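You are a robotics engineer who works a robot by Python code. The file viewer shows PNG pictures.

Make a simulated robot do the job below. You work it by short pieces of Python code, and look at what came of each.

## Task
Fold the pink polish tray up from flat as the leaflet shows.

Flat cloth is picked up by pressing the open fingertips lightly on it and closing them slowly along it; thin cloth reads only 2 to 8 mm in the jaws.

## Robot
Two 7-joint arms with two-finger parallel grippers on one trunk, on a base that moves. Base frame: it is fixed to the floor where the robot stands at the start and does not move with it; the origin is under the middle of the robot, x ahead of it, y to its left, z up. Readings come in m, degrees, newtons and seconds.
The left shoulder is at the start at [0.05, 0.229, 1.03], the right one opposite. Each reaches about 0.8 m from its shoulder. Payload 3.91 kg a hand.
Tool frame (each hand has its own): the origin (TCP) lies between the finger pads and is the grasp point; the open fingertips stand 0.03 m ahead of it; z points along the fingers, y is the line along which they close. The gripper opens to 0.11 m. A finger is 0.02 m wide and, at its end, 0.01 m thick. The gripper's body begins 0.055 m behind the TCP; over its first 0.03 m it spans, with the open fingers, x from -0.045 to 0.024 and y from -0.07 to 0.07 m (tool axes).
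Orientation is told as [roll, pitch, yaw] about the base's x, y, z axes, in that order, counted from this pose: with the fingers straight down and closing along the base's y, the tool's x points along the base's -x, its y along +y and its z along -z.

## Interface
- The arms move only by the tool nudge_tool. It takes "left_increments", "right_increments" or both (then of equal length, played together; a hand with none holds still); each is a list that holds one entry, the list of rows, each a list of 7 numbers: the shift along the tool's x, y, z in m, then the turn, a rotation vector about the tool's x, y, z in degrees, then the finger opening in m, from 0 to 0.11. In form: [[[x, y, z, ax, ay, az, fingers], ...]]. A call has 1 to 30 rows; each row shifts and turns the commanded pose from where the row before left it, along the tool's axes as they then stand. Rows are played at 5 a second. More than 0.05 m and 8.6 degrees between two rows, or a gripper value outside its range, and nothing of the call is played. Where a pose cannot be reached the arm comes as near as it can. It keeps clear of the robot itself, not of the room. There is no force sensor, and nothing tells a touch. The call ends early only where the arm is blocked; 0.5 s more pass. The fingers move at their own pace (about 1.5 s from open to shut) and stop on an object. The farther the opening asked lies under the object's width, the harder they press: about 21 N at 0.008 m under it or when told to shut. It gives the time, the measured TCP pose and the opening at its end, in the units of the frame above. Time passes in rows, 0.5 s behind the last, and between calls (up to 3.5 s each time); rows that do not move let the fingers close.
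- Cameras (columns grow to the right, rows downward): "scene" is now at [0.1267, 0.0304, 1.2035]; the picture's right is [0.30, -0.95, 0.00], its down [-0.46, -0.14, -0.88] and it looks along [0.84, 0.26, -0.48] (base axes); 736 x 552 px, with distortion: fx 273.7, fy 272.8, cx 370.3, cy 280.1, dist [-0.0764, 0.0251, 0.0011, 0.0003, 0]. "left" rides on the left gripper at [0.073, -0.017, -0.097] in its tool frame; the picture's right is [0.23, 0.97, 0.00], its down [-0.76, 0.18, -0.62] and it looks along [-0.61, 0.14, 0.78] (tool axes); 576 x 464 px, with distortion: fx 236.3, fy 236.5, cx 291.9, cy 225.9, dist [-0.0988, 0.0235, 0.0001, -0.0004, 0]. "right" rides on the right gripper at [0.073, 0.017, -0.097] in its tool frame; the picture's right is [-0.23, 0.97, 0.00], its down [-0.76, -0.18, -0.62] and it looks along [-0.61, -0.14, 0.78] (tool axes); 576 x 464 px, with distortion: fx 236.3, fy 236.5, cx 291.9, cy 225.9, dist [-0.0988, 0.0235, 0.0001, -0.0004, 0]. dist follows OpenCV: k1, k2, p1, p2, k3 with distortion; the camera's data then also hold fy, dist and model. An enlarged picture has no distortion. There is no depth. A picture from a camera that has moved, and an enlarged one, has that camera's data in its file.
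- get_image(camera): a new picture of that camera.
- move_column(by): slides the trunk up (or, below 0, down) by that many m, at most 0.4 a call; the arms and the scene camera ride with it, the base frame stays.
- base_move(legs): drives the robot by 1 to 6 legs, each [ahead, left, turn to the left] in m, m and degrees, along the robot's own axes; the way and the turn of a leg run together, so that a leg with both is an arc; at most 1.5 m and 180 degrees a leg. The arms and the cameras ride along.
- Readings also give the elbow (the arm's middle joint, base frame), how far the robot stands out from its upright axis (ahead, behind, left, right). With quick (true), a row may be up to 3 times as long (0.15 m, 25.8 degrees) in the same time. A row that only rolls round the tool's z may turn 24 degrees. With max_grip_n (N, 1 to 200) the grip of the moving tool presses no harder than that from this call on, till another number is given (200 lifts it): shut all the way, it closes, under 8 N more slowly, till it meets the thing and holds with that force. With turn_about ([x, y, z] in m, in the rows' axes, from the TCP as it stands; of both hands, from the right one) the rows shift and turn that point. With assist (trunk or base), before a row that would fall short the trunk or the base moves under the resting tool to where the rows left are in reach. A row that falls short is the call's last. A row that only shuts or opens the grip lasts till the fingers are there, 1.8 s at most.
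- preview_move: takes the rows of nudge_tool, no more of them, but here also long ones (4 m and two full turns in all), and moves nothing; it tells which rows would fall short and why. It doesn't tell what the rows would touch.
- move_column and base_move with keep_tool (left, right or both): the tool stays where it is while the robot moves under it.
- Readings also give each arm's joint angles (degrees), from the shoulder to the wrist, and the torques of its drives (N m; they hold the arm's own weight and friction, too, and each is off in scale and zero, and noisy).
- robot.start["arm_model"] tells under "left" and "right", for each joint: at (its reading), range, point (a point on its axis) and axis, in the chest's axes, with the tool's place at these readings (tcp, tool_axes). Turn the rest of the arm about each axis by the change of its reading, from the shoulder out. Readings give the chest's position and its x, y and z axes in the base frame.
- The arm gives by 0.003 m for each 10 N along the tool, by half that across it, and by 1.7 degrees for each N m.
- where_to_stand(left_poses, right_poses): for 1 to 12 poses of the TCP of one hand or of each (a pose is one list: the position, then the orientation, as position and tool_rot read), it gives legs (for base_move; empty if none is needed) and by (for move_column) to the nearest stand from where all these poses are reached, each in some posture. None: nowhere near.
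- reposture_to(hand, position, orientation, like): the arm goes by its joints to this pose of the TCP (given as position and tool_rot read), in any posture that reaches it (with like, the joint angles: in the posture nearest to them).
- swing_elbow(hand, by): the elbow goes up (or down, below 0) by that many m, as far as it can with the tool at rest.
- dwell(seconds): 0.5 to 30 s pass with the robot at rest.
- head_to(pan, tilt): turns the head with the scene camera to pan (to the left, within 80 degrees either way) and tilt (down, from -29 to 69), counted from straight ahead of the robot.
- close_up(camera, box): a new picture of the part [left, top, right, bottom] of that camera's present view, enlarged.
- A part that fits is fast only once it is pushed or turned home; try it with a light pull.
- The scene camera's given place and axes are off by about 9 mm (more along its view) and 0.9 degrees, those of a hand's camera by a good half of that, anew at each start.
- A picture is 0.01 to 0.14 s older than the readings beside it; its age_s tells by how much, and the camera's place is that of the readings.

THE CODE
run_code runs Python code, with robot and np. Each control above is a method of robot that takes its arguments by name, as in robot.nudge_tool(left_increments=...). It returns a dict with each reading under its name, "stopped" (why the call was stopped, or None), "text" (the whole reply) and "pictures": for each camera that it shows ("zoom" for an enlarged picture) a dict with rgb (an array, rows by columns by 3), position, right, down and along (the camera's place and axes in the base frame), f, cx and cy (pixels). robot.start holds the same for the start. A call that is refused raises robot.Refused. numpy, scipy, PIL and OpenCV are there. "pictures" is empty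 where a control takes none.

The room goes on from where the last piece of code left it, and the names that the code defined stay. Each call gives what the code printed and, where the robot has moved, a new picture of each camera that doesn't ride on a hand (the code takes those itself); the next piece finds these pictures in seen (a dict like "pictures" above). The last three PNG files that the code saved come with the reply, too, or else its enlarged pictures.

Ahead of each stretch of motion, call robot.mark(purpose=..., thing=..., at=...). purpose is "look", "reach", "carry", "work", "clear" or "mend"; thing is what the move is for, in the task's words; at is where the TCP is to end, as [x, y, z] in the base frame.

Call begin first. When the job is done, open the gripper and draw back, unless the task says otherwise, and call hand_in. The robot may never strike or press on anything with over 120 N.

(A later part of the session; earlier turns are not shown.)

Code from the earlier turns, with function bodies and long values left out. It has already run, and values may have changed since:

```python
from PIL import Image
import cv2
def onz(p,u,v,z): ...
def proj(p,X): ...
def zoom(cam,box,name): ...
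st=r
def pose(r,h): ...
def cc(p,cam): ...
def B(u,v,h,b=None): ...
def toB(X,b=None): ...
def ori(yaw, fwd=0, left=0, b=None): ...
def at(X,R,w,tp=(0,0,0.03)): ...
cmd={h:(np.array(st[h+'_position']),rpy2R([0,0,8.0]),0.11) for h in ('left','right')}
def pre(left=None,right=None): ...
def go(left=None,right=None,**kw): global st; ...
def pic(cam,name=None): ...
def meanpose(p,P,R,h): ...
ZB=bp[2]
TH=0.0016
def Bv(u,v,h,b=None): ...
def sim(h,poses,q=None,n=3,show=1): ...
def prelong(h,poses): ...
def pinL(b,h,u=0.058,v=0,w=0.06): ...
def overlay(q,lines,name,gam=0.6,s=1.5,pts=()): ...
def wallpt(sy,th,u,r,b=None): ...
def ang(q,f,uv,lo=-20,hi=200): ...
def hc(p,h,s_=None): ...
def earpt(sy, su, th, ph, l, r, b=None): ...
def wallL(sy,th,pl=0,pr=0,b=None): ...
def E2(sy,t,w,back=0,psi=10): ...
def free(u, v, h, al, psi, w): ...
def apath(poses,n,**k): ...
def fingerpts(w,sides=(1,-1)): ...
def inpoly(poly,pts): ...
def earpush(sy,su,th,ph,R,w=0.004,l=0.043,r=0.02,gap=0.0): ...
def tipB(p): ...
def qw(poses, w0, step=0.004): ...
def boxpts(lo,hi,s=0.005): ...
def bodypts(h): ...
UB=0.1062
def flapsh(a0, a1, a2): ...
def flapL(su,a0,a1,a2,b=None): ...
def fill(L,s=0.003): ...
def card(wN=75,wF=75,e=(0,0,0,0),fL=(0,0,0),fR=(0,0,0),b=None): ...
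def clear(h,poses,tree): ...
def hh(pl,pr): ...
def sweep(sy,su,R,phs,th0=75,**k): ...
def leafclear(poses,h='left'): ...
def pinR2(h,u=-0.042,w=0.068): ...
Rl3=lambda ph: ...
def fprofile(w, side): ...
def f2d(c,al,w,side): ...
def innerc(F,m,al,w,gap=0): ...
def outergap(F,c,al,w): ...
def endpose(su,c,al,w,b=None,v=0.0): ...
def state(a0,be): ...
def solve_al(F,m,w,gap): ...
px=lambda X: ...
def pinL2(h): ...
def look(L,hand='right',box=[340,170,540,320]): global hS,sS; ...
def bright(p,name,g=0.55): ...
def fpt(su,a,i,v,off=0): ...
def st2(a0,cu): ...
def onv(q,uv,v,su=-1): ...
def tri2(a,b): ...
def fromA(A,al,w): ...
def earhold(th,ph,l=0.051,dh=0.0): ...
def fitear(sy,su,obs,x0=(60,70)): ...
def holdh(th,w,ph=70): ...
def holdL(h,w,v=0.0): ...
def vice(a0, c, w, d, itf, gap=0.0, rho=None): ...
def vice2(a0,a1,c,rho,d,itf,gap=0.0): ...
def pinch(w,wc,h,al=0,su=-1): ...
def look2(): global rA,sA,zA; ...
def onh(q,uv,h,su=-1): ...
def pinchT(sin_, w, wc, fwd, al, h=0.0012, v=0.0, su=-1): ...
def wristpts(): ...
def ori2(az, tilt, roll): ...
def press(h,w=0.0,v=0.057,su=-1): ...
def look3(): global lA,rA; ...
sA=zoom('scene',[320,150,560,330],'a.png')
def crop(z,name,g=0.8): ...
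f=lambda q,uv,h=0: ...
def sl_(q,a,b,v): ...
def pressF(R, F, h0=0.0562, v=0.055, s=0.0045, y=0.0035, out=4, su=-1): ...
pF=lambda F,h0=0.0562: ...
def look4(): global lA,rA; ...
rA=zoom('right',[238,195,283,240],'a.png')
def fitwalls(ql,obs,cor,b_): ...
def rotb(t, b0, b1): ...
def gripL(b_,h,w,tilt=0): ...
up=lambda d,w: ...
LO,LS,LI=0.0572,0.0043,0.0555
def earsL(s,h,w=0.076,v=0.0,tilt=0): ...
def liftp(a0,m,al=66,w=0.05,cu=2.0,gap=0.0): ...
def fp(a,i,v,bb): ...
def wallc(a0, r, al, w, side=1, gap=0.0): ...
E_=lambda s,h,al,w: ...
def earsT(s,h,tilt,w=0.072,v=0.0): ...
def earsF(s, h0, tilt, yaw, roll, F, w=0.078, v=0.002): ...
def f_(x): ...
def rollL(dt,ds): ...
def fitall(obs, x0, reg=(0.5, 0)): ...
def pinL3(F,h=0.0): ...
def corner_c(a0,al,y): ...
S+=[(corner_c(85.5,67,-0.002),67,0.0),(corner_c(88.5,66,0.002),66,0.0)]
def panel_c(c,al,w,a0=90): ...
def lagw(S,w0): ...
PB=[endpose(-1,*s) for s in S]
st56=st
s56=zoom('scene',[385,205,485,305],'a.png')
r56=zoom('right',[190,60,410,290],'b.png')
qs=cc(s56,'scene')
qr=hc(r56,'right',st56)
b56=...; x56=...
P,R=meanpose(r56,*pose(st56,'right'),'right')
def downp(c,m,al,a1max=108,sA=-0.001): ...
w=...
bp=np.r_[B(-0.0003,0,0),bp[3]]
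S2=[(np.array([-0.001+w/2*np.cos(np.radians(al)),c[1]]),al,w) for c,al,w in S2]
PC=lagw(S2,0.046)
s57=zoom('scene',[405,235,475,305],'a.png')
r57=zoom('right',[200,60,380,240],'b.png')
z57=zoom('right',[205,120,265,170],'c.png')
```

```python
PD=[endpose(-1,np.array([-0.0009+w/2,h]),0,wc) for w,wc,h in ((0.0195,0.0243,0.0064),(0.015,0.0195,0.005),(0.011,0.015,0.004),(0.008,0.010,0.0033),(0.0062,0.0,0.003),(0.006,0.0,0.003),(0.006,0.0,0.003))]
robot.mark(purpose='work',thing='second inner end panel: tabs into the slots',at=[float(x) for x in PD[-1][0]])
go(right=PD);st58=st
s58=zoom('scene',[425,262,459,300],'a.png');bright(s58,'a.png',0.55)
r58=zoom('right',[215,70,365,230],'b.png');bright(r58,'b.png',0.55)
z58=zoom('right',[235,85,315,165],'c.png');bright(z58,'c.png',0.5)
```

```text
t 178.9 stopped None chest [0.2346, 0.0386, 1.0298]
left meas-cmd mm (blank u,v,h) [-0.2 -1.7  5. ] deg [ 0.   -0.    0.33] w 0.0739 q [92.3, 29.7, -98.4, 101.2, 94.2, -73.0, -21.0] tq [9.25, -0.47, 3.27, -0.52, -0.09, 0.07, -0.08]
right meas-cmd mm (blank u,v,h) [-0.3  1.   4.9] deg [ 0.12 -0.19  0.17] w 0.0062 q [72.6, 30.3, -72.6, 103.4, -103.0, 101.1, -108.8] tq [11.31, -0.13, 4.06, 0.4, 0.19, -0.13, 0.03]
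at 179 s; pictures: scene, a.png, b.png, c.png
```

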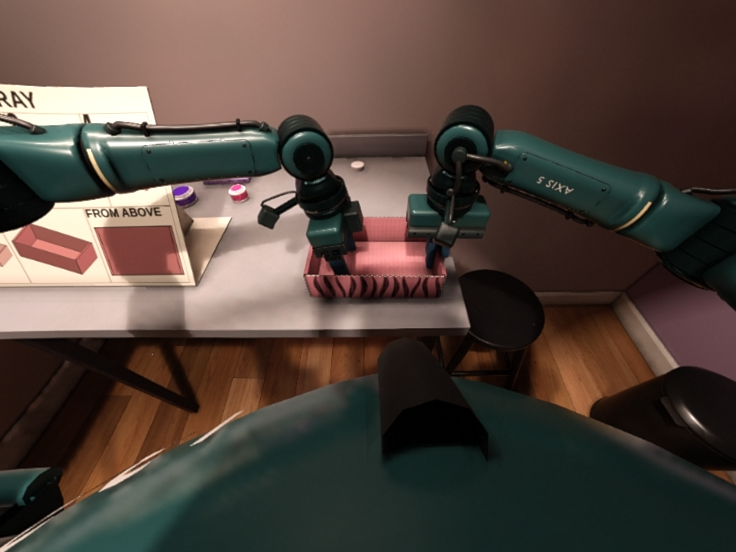

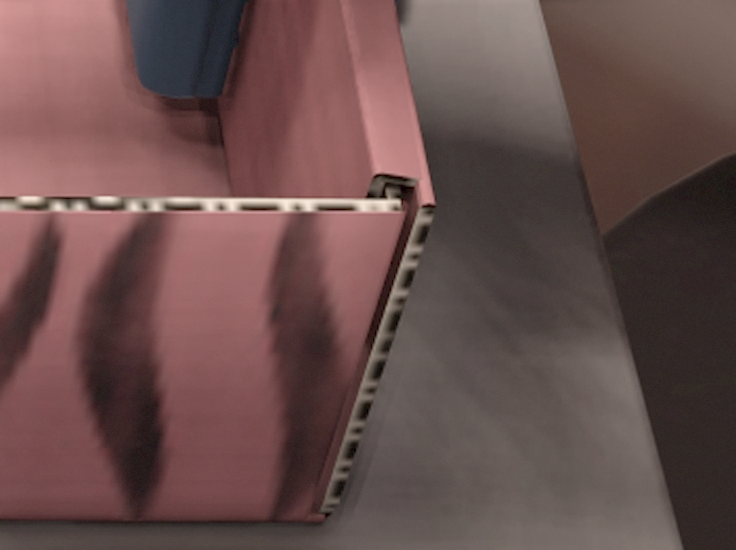

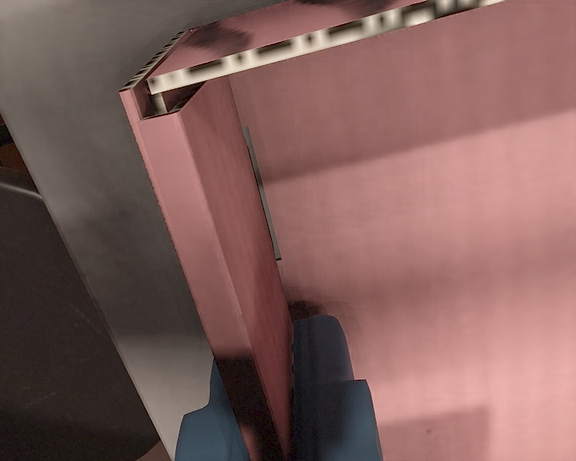

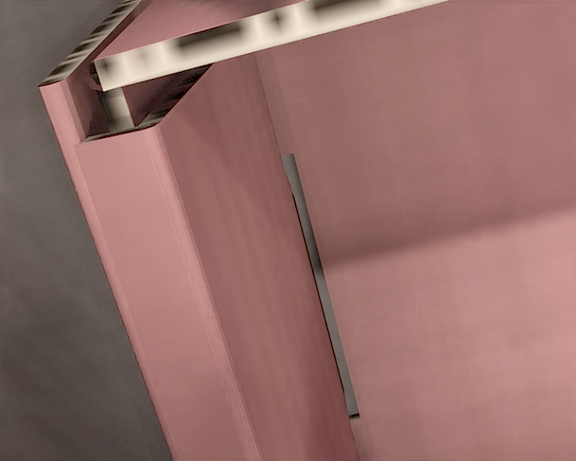

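```python
qs=cc(s58,'scene');qr=hc(z58,'right',st58)
print('strip (scene)',sl_(qs,(416,181),(377,175),-0.0637),'outer',sl_(qs,(327,513),(430,208),-0.0668))
print('strip (right cam) ends',onh(qr,(80,143),0.057)*1000,onh(qr,(158,125),0.057)*1000)
sW=zoom('scene',[345,210,415,305],'a.png');bright(sW,'a.png',0.7)
rW=zoom('right',[330,180,480,300],'b.png');bright(rW,'b.png',0.7)
lW=zoom('left',[60,70,560,280],'c.png');bright(lW,'c.png',0.7)
```

```text
strip (scene) (array([-0.3, 56.8]), array([ 3.9, 57.7]), np.float64(12.2), np.float64(4.2)) outer (array([-0.8,  1.5]), array([-1.4, 56.2]), np.float64(90.7), np.float64(54.7))
strip (right cam) ends [ -0.5292 -63.2445] [  4.1949 -63.1418]
at 179 s; pictures: a.png, b.png, c.png
```

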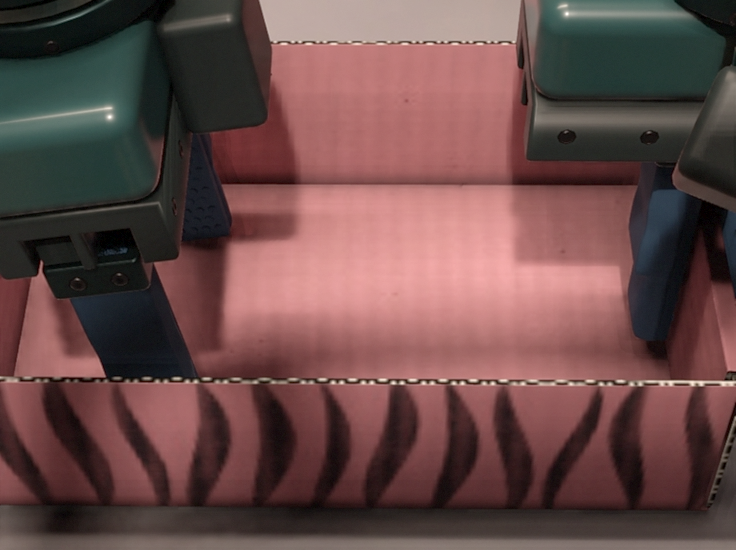

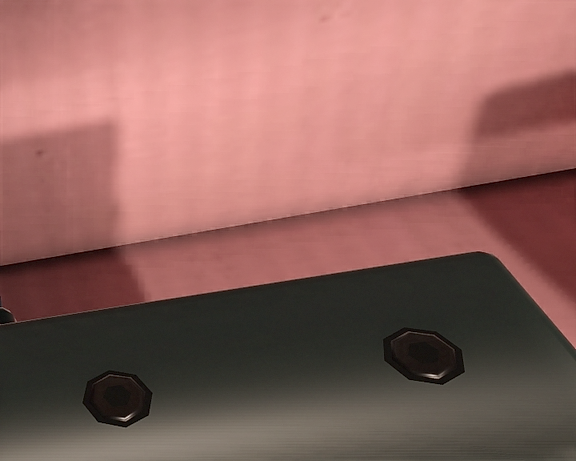

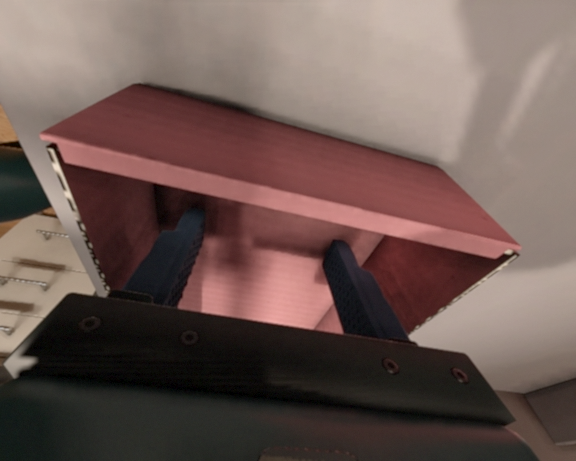

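```python
zN=zoom('left',[85,85,125,120],'a.png');bright(zN,'a.png',0.7)
zF=zoom('left',[485,185,530,225],'b.png');bright(zF,'b.png',0.7)
qs=cc(sW,'scene')
def wallang(q,uv,sy):
    best=None
    for a in np.arange(75,96,0.1):
        m=proj(q,np.array([wallpt(sy,a,u,0.0555) for u in (-0.1,0.1)]));t=(uv[0]-m[0,0])/(m[1,0]-m[0,0]);d=abs(m[0,1]+t*(m[1,1]-m[0,1])-uv[1])
        if best is None or d<best[0]: best=(d,round(a,1))
    return best[1]
print('far',wallang(qs,(400,43),1),'near',wallang(qs,(400,382),-1),'base lines',toB(onz(qs,400,184,ZB)),toB(onz(qs,400,508,ZB-0.0012)))
```

```text
far 84.6 near 90.4 base lines [-0.0204  0.0654  0.    ] [-0.0195 -0.0668 -0.0012]
at 179 s; pictures: a.png, b.png
```

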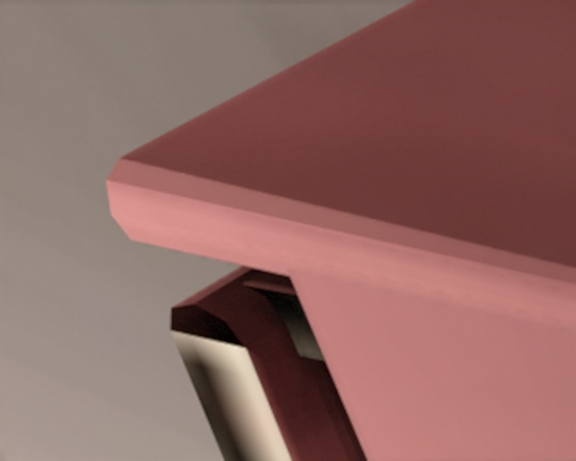

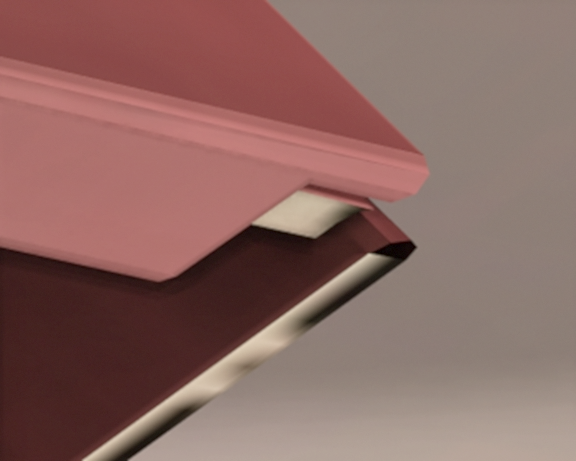

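```python
PE=[endpose(-1,np.array([0.0024,0.008]),0,0.016)]*2
robot.mark(purpose='clear',thing='second end wall of the tray',at=[float(x) for x in PE[-1][0]])
go(right=PE);st59=st
s59=zoom('scene',[425,262,459,300],'a.png');bright(s59,'a.png',0.55)
r59=zoom('right',[215,70,365,230],'b.png');bright(r59,'b.png',0.55)
z59=zoom('right',[235,85,315,165],'c.png');bright(z59,'c.png',0.5)
```

```text
t 179.6 stopped None chest [0.2349, 0.0387, 1.0297]
left meas-cmd mm (blank u,v,h) [-0.2 -1.7  5. ] deg [-0.01  0.1   0.31] w 0.0739 q [92.3, 29.7, -98.3, 101.2, 94.2, -73.1, -21.0] tq [9.2, -0.05, 3.5, -0.44, -0.19, 0.15, -0.08]
right meas-cmd mm (blank u,v,h) [ 0.2  0.3 -0.4] deg [0.18 0.22 0.16] w 0.0161 q [72.8, 30.0, -72.6, 102.9, -102.5, 101.4, -108.9] tq [13.97, 0.05, 6.44, 0.7, 0.22, 0.0, -0.08]
at 180 s; pictures: scene, a.png, b.png, c.png
```

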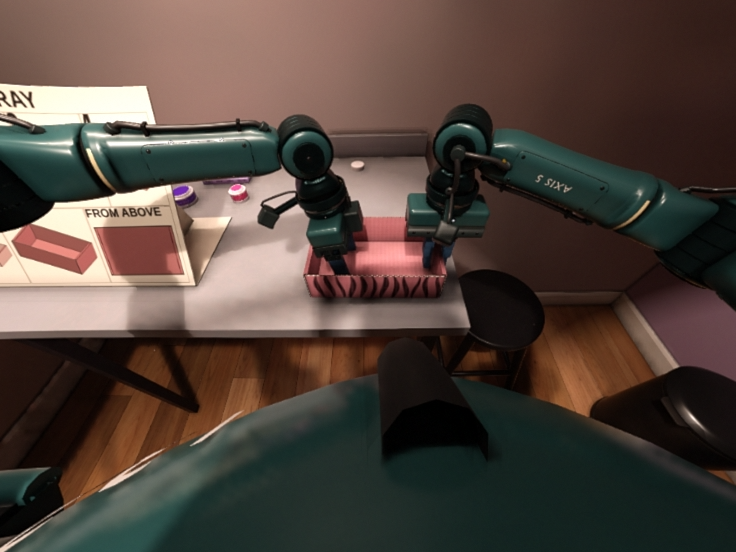

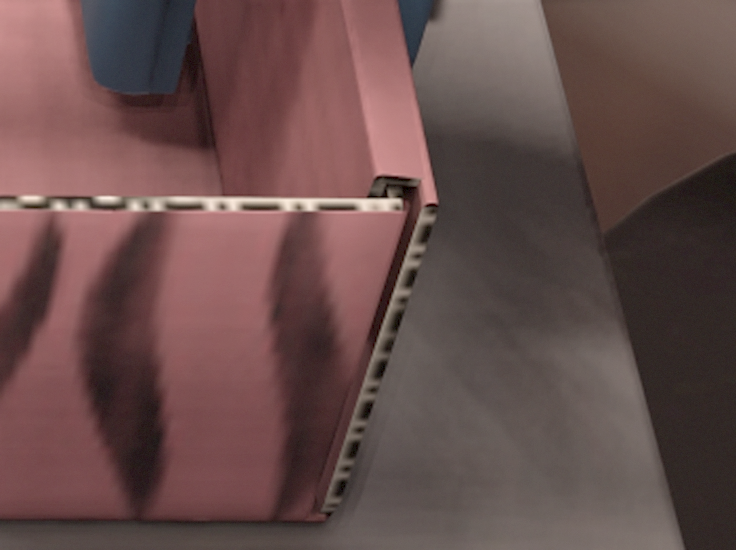

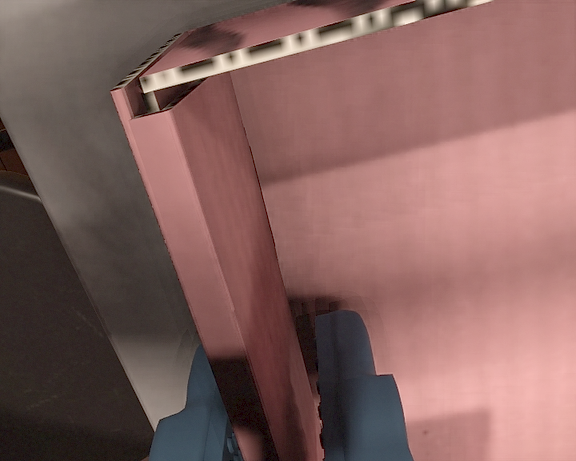

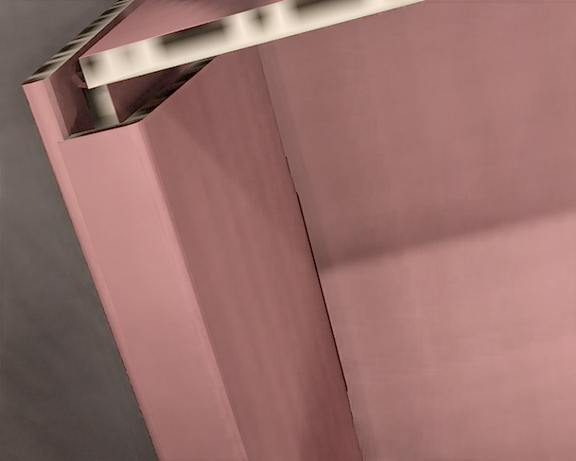

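```python
RQ=ori(0,0,-5)
def pressR(F,h0=0.0572,v=0.03,s=0.0036):
    d=RQ@((RQ.T@np.array([0,0,-F]))*[.00015,.00015,.0003])
    return at(B(-UB+s,v,h0)+d,RQ,0.0,(0,-0.0055,0.03))
T_=lambda u,v,h,w=0.0,t=0:at(B(u,v,h),ori(0,0,t),w)
c0=cmd['right']
Pr_=qw(apath([c0,T_(-UB+0.0024,0.012,0.058,0.016),T_(-0.099,0.055,0.071,0.0),T_(-0.094,0.085,0.064),T_(-0.094,0.088,0.049)],9,wts=[3.5,3.2,2.2,1.4]),0.016,0.014)
Pr_+=[T_(-0.094,v,0.047) for v in (0.084,0.080,0.0772,0.0768)]
Pr_+=[T_(-0.094,0.0795,0.055),T_(-0.094,0.074,0.065,0,-1)]+apath([T_(-0.094,0.074,0.065,0,-1),pressR(0,0.0635)],4)
trs=card(90,84.6,(90,90,90,90),fL=(90,92,88),fR=(89,84,96))
print(clear('right',Pr_,trs),[round(p[2],3) for p in Pr_]);print([hh(cmd['left'],p) for p in Pr_],hh(cmd['left'],pressR(40)));pre(right=Pr_+[pressR(40)])
```

```text
[(5, 51), (5, 68), (5, 83), (8, 92), (14, 98), (14, 99), (10, 94), (6, 87), (6, 77), (2, 75), (1, 75), (1, 75), (0, 75), (2, 83), (8, 93), (8, 92), (8, 90), (8, 88), (7, 88)] [0.016, 0.016, 0.016, 0.016, 0.016, 0.0, 0.0, 0.0, 0.0, 0.0, 0.0, 0.0, 0.0, 0.0, 0, 0.0, 0.0, 0.0, 0.0]
[53, 56, 59, 59, 58, 58, 56, 56, 56, 55, 54, 54, 54, 54, 52, 51, 47, 46, 45] 43
every row is in reach
at 180 s; pictures: scene
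```

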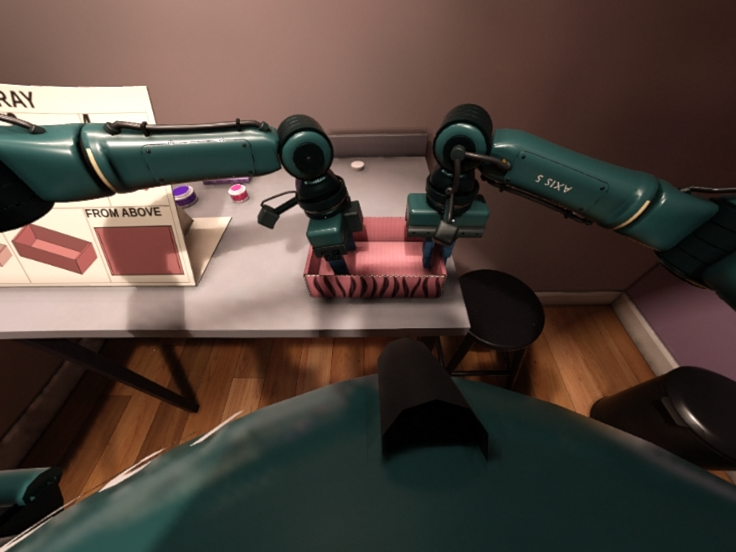

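```python
robot.mark(purpose='work',thing='far long wall of the tray: square it up',at=[float(x) for x in Pr_[12][0]])
go(right=Pr_[:13]);st60=st
sW=zoom('scene',[345,210,415,305],'a.png');qs=cc(sW,'scene');bright(sW,'a.png',0.7)
zF=zoom('left',[485,185,530,225],'b.png');bright(zF,'b.png',0.7)
rW=zoom('right',[230,150,370,270],'c.png');bright(rW,'c.png',0.55)
```

```text
t 182.5 stopped None chest [0.235, 0.0395, 1.0282]
left meas-cmd mm (blank u,v,h) [-0.6 -2.   5. ] deg [-0.2  -0.02 -0.17] w 0.0739 q [92.4, 29.7, -98.2, 101.3, 94.4, -73.2, -21.3] tq [9.42, 0.41, 3.41, -0.68, -0.28, 0.05, 0.06]
right meas-cmd mm (blank u,v,h) [ 0.1  0.9 -0.1] deg [0.19 0.12 0.17] w 0.0 q [84.9, 23.2, -78.8, 82.1, -95.7, 98.2, -120.4] tq [15.33, 0.36, 6.32, 0.93, 0.54, 0.36, -0.03]
at 182 s; pictures: scene, a.png, b.png, c.png
```

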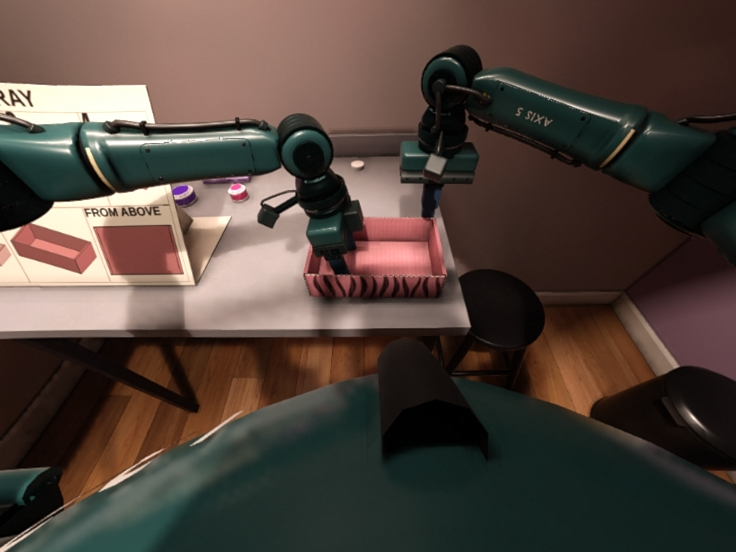

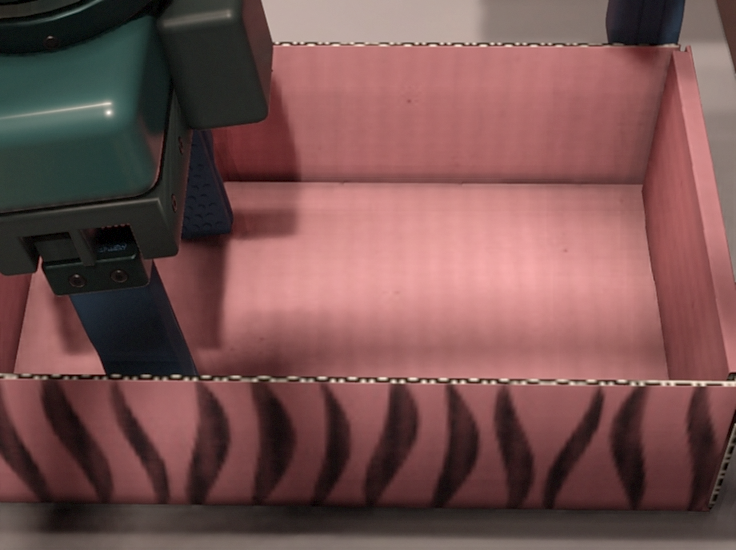

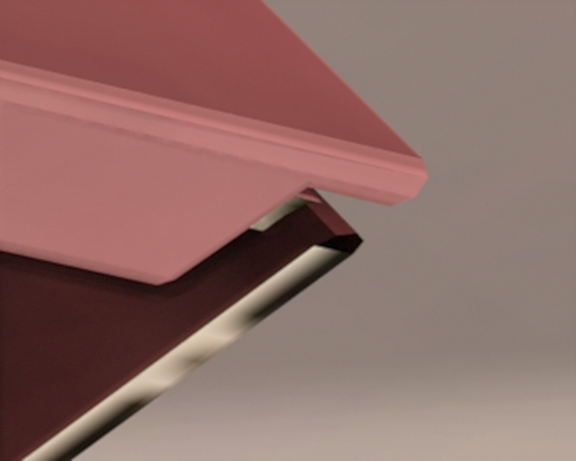

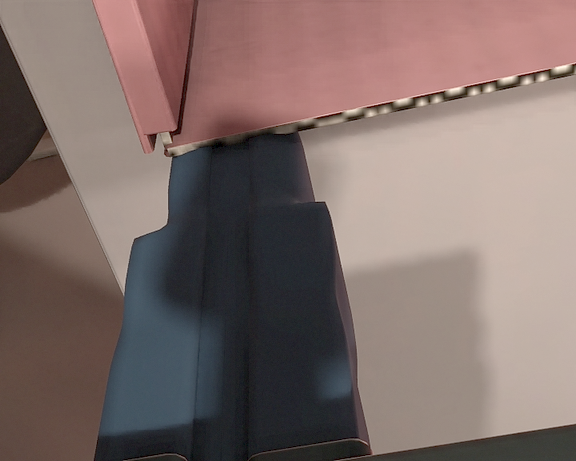

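```python
print('far',wallang(qs,(400,44),1),'near',wallang(qs,(400,380),-1),'base lines',toB(onz(qs,400,183,ZB)),toB(onz(qs,400,506,ZB-0.0012)))
ql=hc(zF,'left',st60);qn=hc(zN,'left',st60)
for nm,q,uvs in (('far now',ql,((425,172),(305,186),(361,240),(316,245))),('far before',ql,((427,170),(307,183),(415,246),(370,254))),('near',qn,((109,190),(291,275),(173,330),(247,347)))):
    print(nm,[(toB(onz(q,*uv,ZB+h))[:2]*1000).round(1) for uv,h in zip(uvs,(0.0566,0.0572,0.0555,0.0555))])
```

```text
far 87.3 near 89.9 base lines [-0.0202  0.0643  0.    ] [-0.0194 -0.067  -0.0012]
far now [array([104.9,  65.3]), array([103.9,  61.6]), array([101.5,  67.7]), array([101. ,  66.6])]
far before [array([104.9,  65.3]), array([104. ,  61.6]), array([101.8,  69.5]), array([101.1,  68.6])]
near [array([105. , -67.4]), array([104.3, -63.8]), array([101.5, -68.2]), array([101.5, -66.7])]
at 182 s; pictures: none, as the robot has not moved
```

```python
go(right=[T_(-0.094,0.0750,0.047),T_(-0.094,0.0746,0.047)])
PP=[T_(-0.094,0.0778,0.055),T_(-0.094,0.073,0.065,0,-1)]+apath([T_(-0.094,0.073,0.065,0,-1),pressR(0,0.0625)],4)
robot.mark(purpose='reach',thing='top of the second end wall of the tray',at=[float(x) for x in PP[-1][0]])
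go(right=PP);st61=st
r61=zoom('right',[235,110,345,230],'a.png');bright(r61,'a.png',0.55)
zF=zoom('left',[485,185,530,225],'b.png');bright(zF,'b.png',0.7)
s61=zoom('scene',[415,205,465,300],'c.png');bright(s61,'c.png',0.55)
```

```text
t 182.9 stopped None chest [0.2349, 0.0393, 1.0282]
left meas-cmd mm (blank u,v,h) [-0.6 -2.   5. ] deg [-0.1  -0.01 -0.17] w 0.0739 q [92.4, 29.7, -98.2, 101.3, 94.4, -73.2, -21.3] tq [9.32, 0.15, 3.21, -1.12, -0.23, 0.11, 0.05]
right meas-cmd mm (blank u,v,h) [-1.3  1.8 -0.5] deg [0.2  0.02 0.07] w 0.0 q [84.9, 23.3, -78.8, 82.6, -95.8, 98.3, -120.0] tq [14.5, -0.04, 5.84, 0.84, 0.68, 0.16, 0.03]
t 184.5 stopped None chest [0.2338, 0.0394, 1.0292]
left meas-cmd mm (blank u,v,h) [-0.6 -2.   5. ] deg [-0.2  -0.02 -0.17] w 0.0739 q [92.3, 29.7, -98.3, 101.3, 94.3, -73.1, -21.3] tq [9.63, 0.4, 3.18, -0.98, -0.32, 0.04, 0.06]
right meas-cmd mm (blank u,v,h) [-0.6 -0.  -0.6] deg [ 0.12 -0.19  0.17] w 0.0 q [89.1, 25.1, -83.0, 93.4, -92.3, 101.2, -110.4] tq [15.22, -0.2, 6.66, -0.51, 0.15, 0.21, -0.04]
at 185 s; pictures: scene, a.png, b.png, c.png
```

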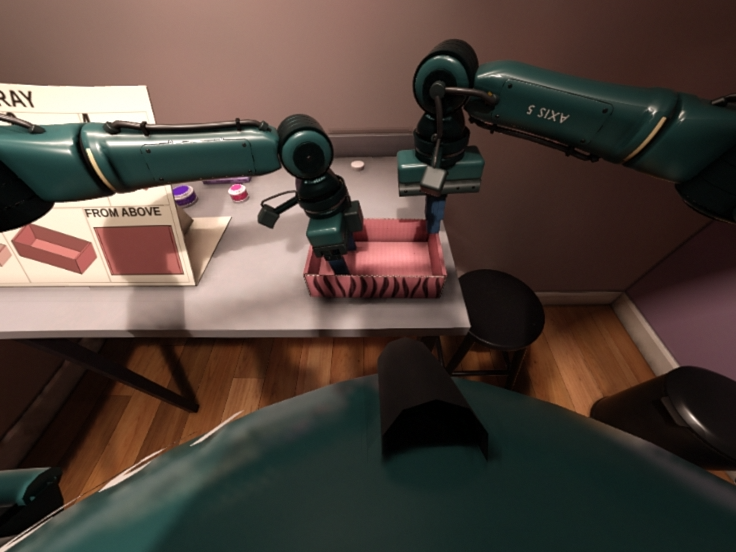

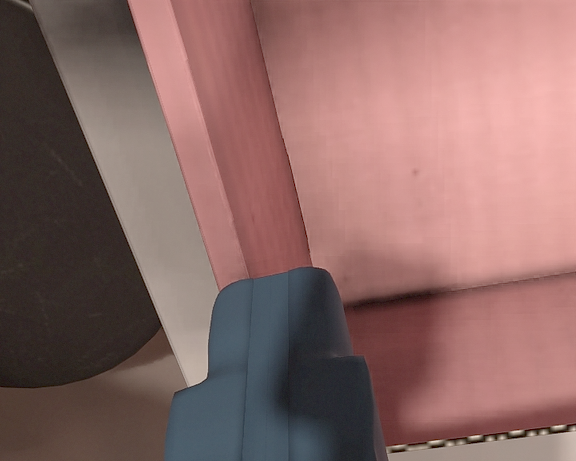

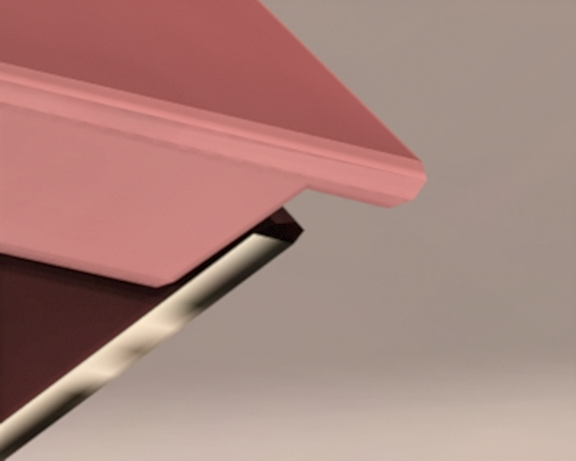

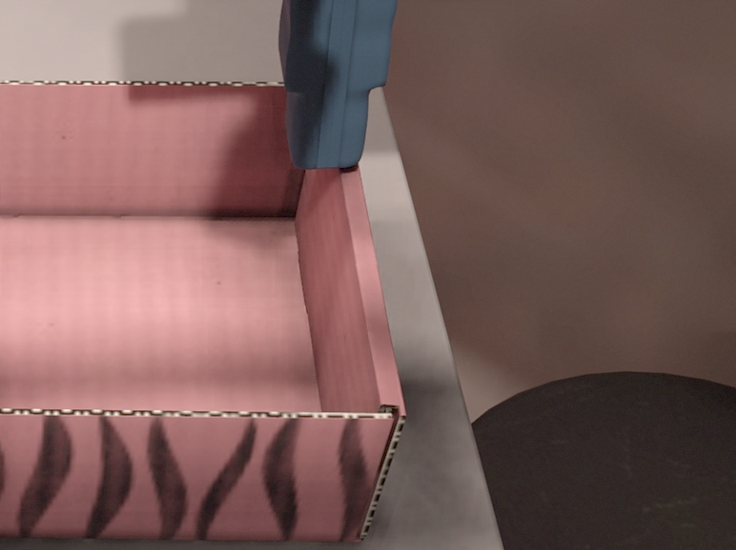

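```python
PP=[pressR(0,0.0592),pressR(5,0.0576),pressR(16),pressR(28),pressR(38),pressR(40)]
robot.mark(purpose='work',thing='second end wall of the tray: press the tabs home into the slots',at=[float(x) for x in PP[-1][0]])
go(right=PP);st62=st
def look5():
    global sA,rA
    sA=zoom('scene',[425,262,459,300],'a.png');bright(sA,'a.png',0.55)
    rA=zoom('right',[235,110,345,230],'b.png');bright(rA,'b.png',0.55)
    z=zoom('scene',[437,270,451,281],'c.png');bright(z,'c.png',0.45)
look5()
```

```text
t 186.2 stopped None chest [0.2341, 0.0392, 1.0299]
left meas-cmd mm (blank u,v,h) [-0.6 -2.1  5. ] deg [-0.29 -0.13  0.05] w 0.0739 q [92.2, 29.6, -98.3, 101.1, 94.3, -73.0, -21.4] tq [9.65, 0.21, 3.26, -0.29, 0.05, -0.29, 0.09]
right meas-cmd mm (blank u,v,h) [-0.4  1.  10.1] deg [ 0.15 -0.49  0.17] w 0.0 q [88.4, 25.2, -83.4, 93.5, -93.2, 100.5, -110.4] tq [6.55, 0.44, 0.46, -1.04, 0.02, -0.23, 0.02]
at 186 s; pictures: scene, a.png, b.png, c.png
```

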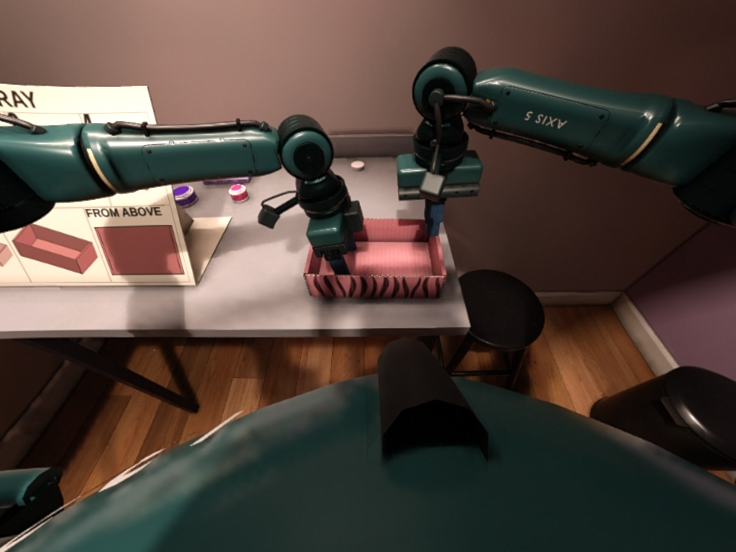

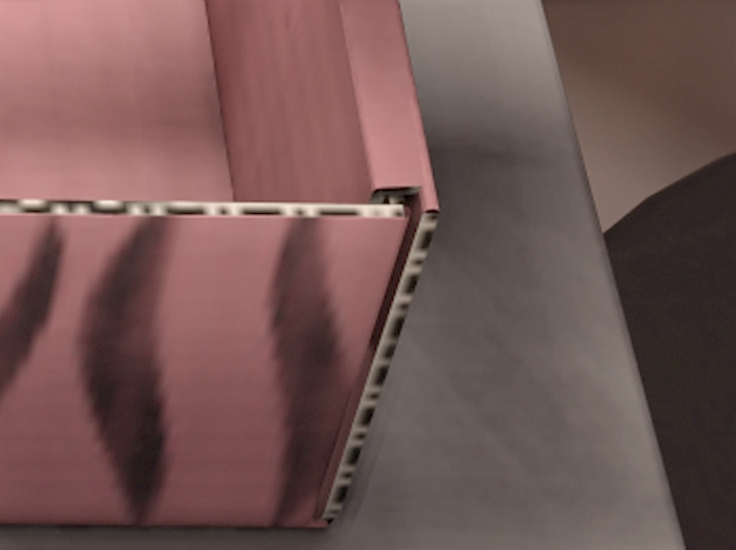

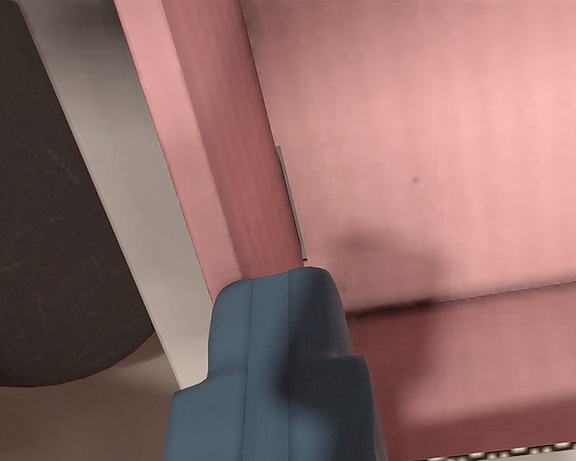

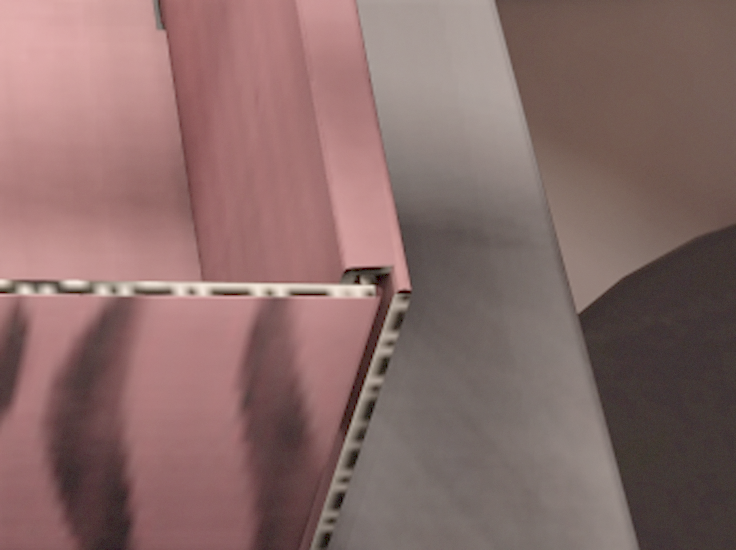

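```python
PP=[pressR(26),pressR(11),pressR(0,0.060),pressR(0,0.068)]
robot.mark(purpose='clear',thing='second end wall of the tray',at=[float(x) for x in PP[-1][0]])
go(right=PP);st63=st
look5()
```

```text
t 187.4 stopped None chest [0.2347, 0.0396, 1.0301]
left meas-cmd mm (blank u,v,h) [-0.6 -2.   5. ] deg [-0.1  -0.01 -0.07] w 0.0739 q [92.4, 29.7, -98.3, 101.3, 94.3, -73.1, -21.3] tq [9.45, 0.36, 3.56, -0.86, -0.28, 0.05, 0.07]
right meas-cmd mm (blank u,v,h) [-2.2 -0.1  0.7] deg [ 0.01 -0.1   0.07] w 0.0 q [89.7, 25.2, -82.6, 93.3, -91.7, 101.9, -110.6] tq [15.15, 0.19, 6.1, -0.19, 0.14, 0.15, -0.06]
at 187 s; pictures: scene, a.png, b.png, c.png
```

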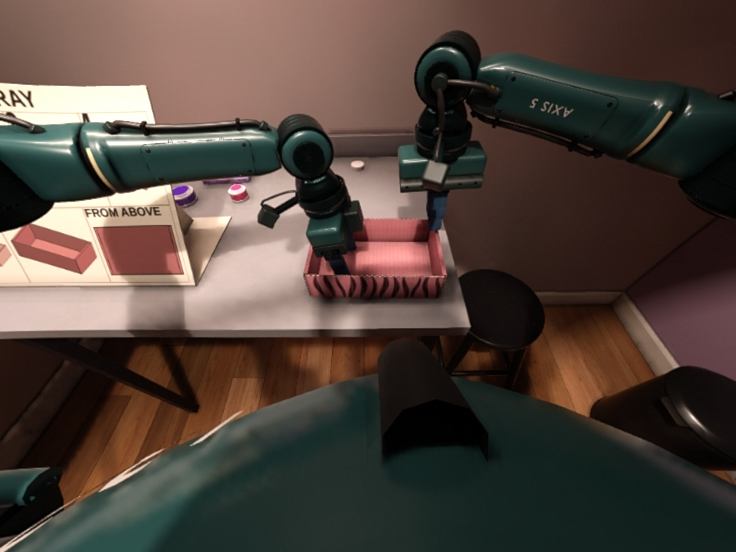

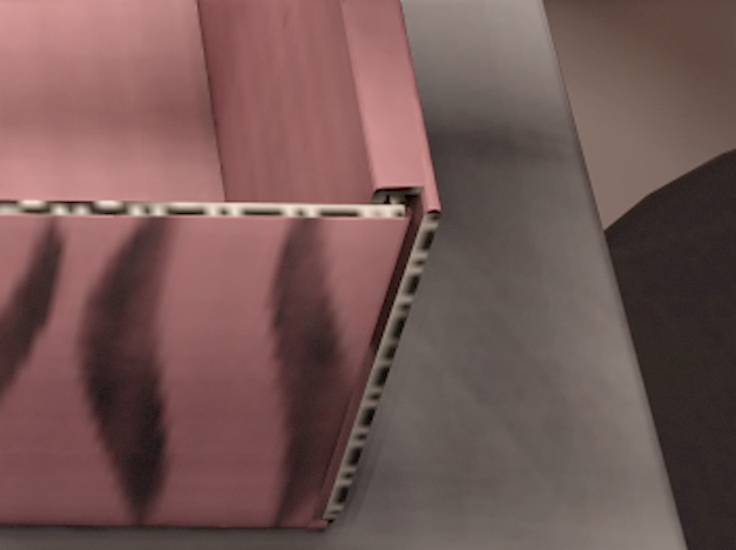

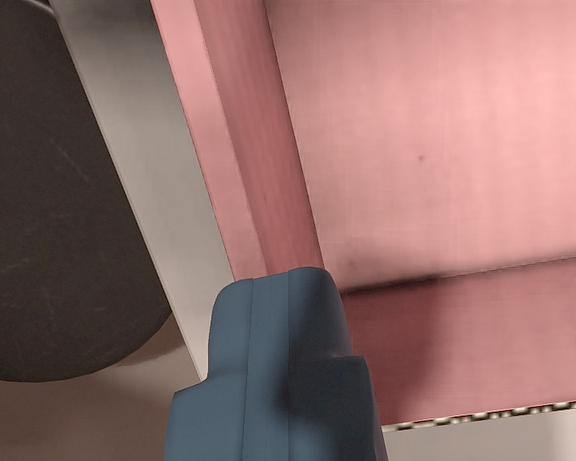

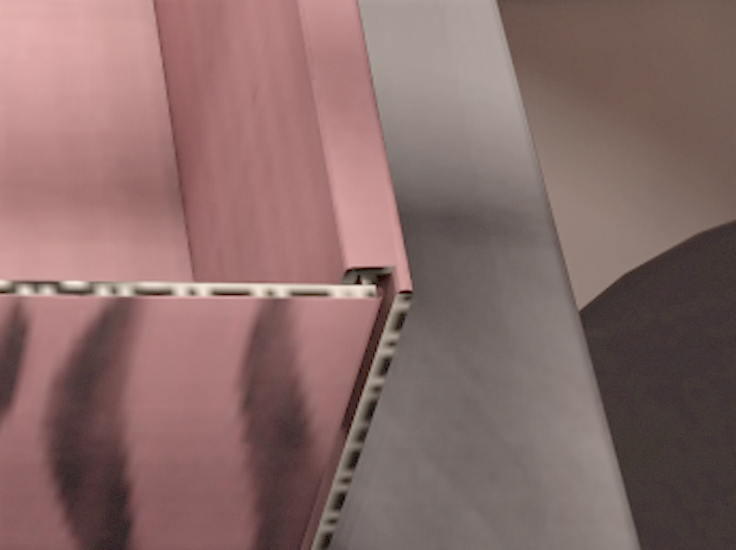

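```python
cL=cmd['left'];cR=cmd['right']
eL=at(B(0.085,-0.035,0.19),ori(-90,0,-6),0.10);eR=at(B(-0.175,-0.03,0.19),ori(0,0,4),0.10)
Pl_=qw(apath([cL,(cL[0]+[0,0,0.012],cL[1],0.074),at(B(0.05,0,0.085),ori(-90,0,-9),0.074),eL],10,wts=[1.3,4,5]),0.074,0.012)
Pr_=qw(apath([cR,at(B(-0.12,0.02,0.11),ori(0,0,-2),0.04),eR],10),0.0,0.012)
trs=card(90,90,(90,90,90,90),fL=(90,92,88),fR=(89,94,86))
print(clear('left',Pl_,trs),clear('right',Pr_,trs),leafclear(Pl_),[hh(a,b_) for a,b_ in zip(Pl_,Pr_)],[round(p[2],3) for p in Pl_]);pre(Pl_,Pr_)
```

```text
[(0, 26), (10, 36), (13, 54), (18, 79), (32, 106), (54, 133), (76, 158), (99, 181), (119, 201), (133, 216)] [(21, 101), (33, 115), (47, 131), (61, 146), (77, 162), (92, 177), (107, 192), (120, 205), (131, 215), (138, 223)] [(89, 146), (92, 147), (97, 148), (105, 150), (113, 152), (123, 154), (134, 155), (146, 158), (157, 162), (165, 166)] [52, 60, 69, 79, 90, 102, 118, 134, 150, 157] [0.074, 0.074, 0.074, 0.074, 0.074, 0.074, 0.086, 0.086, 0.086, 0.1]
every row is in reach
at 187 s; pictures: scene
```

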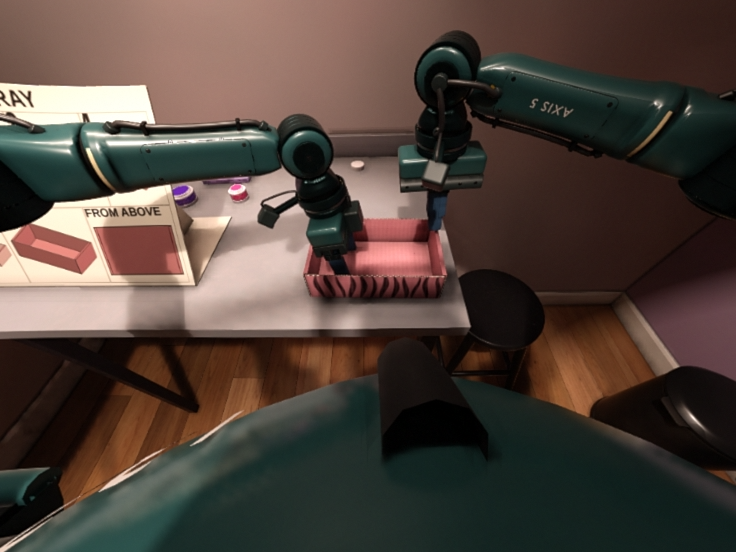

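```python
robot.mark(purpose='clear',thing='pink polish tray',at=[float(x) for x in eL[0]])
go(Pl_,Pr_);st64=st
sF=zoom('scene',[285,195,470,320],'a.png');bright(sF,'a.png',0.75)
l64=pic('left');r64=pic('right')
im=np.concatenate([l64['rgb'],r64['rgb']],1);im=np.clip(255*(im/255.)**0.7,0,255).astype(np.uint8)
Image.fromarray(im).resize((1728,696)).save('b.png')
zL=zoom('scene',[0,80,260,300],'c.png')
```

```text
t 190.1 stopped None chest [0.235, 0.0381, 1.0308]
left meas-cmd mm (blank u,v,h) [-1.1 -0.9  1.5] deg [-0.12  0.19  0.04] w 0.0999 q [111.2, 34.4, -86.4, 103.3, 113.2, -95.1, -19.9] tq [11.15, -0.41, 5.32, -2.65, 0.02, -0.06, -0.04]
right meas-cmd mm (blank u,v,h) [-0.4  1.8 -0.2] deg [-0.23  0.28  0.07] w 0.1002 q [105.8, 45.2, -79.5, 107.3, -70.5, 103.4, -112.0] tq [12.41, -1.42, 5.89, -1.7, 0.11, 0.02, 0.03]
at 190 s; pictures: scene, a.png, b.png, c.png
```

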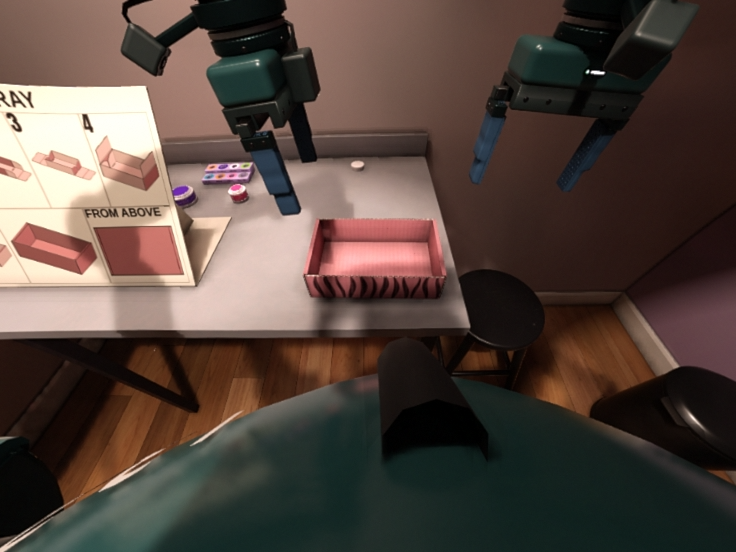

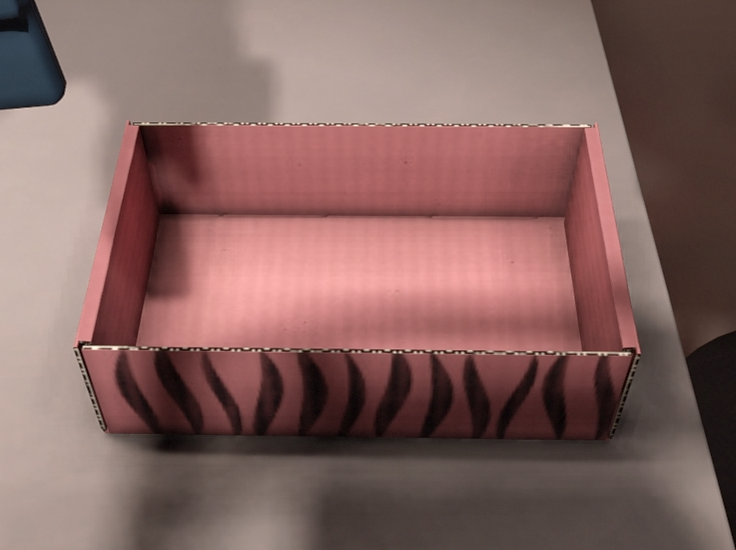

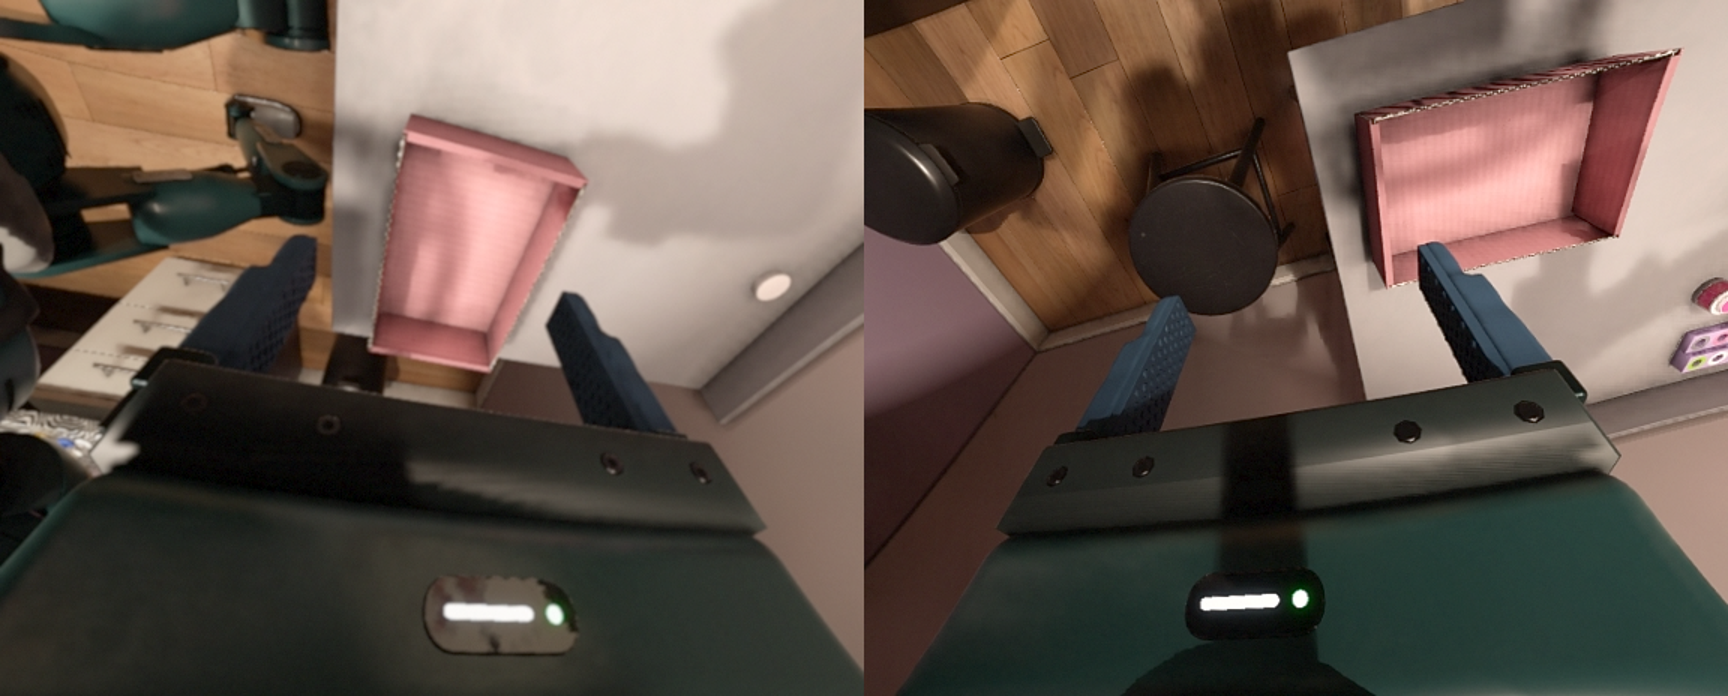

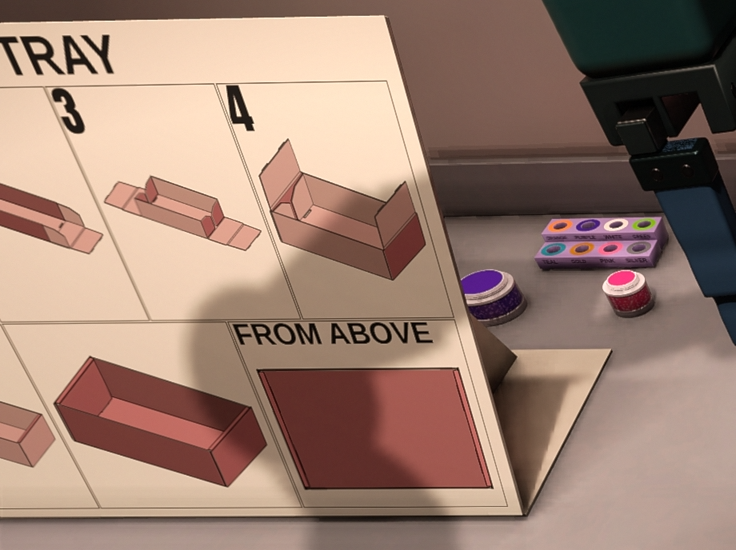

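```python
r_=robot.dwell(seconds=4);st=r_
sG=zoom('scene',[285,195,470,320],'a.png');bright(sG,'a.png',0.75)
d=np.abs(cv2.GaussianBlur(sG['rgb'].astype(float),(0,0),1.5)-cv2.GaussianBlur(sF['rgb'].astype(float),(0,0),1.5)).mean(2);print('picture change',d.mean().round(2),d.max().round(1))
qs=cc(sG,'scene');print('far',wallang(qs,(360,124),1),'near',wallang(qs,(360,351),-1))
zR=zoom('right',[455,25,555,170],'b.png');bright(zR,'b.png',0.55)
zL=zoom('left',[240,195,345,255],'c.png');bright(zL,'c.png',0.7)
```

```text
picture change 0.5 61.0
far 89.4 near 89.7
at 194 s; pictures: scene, a.png, b.png, c.png
```

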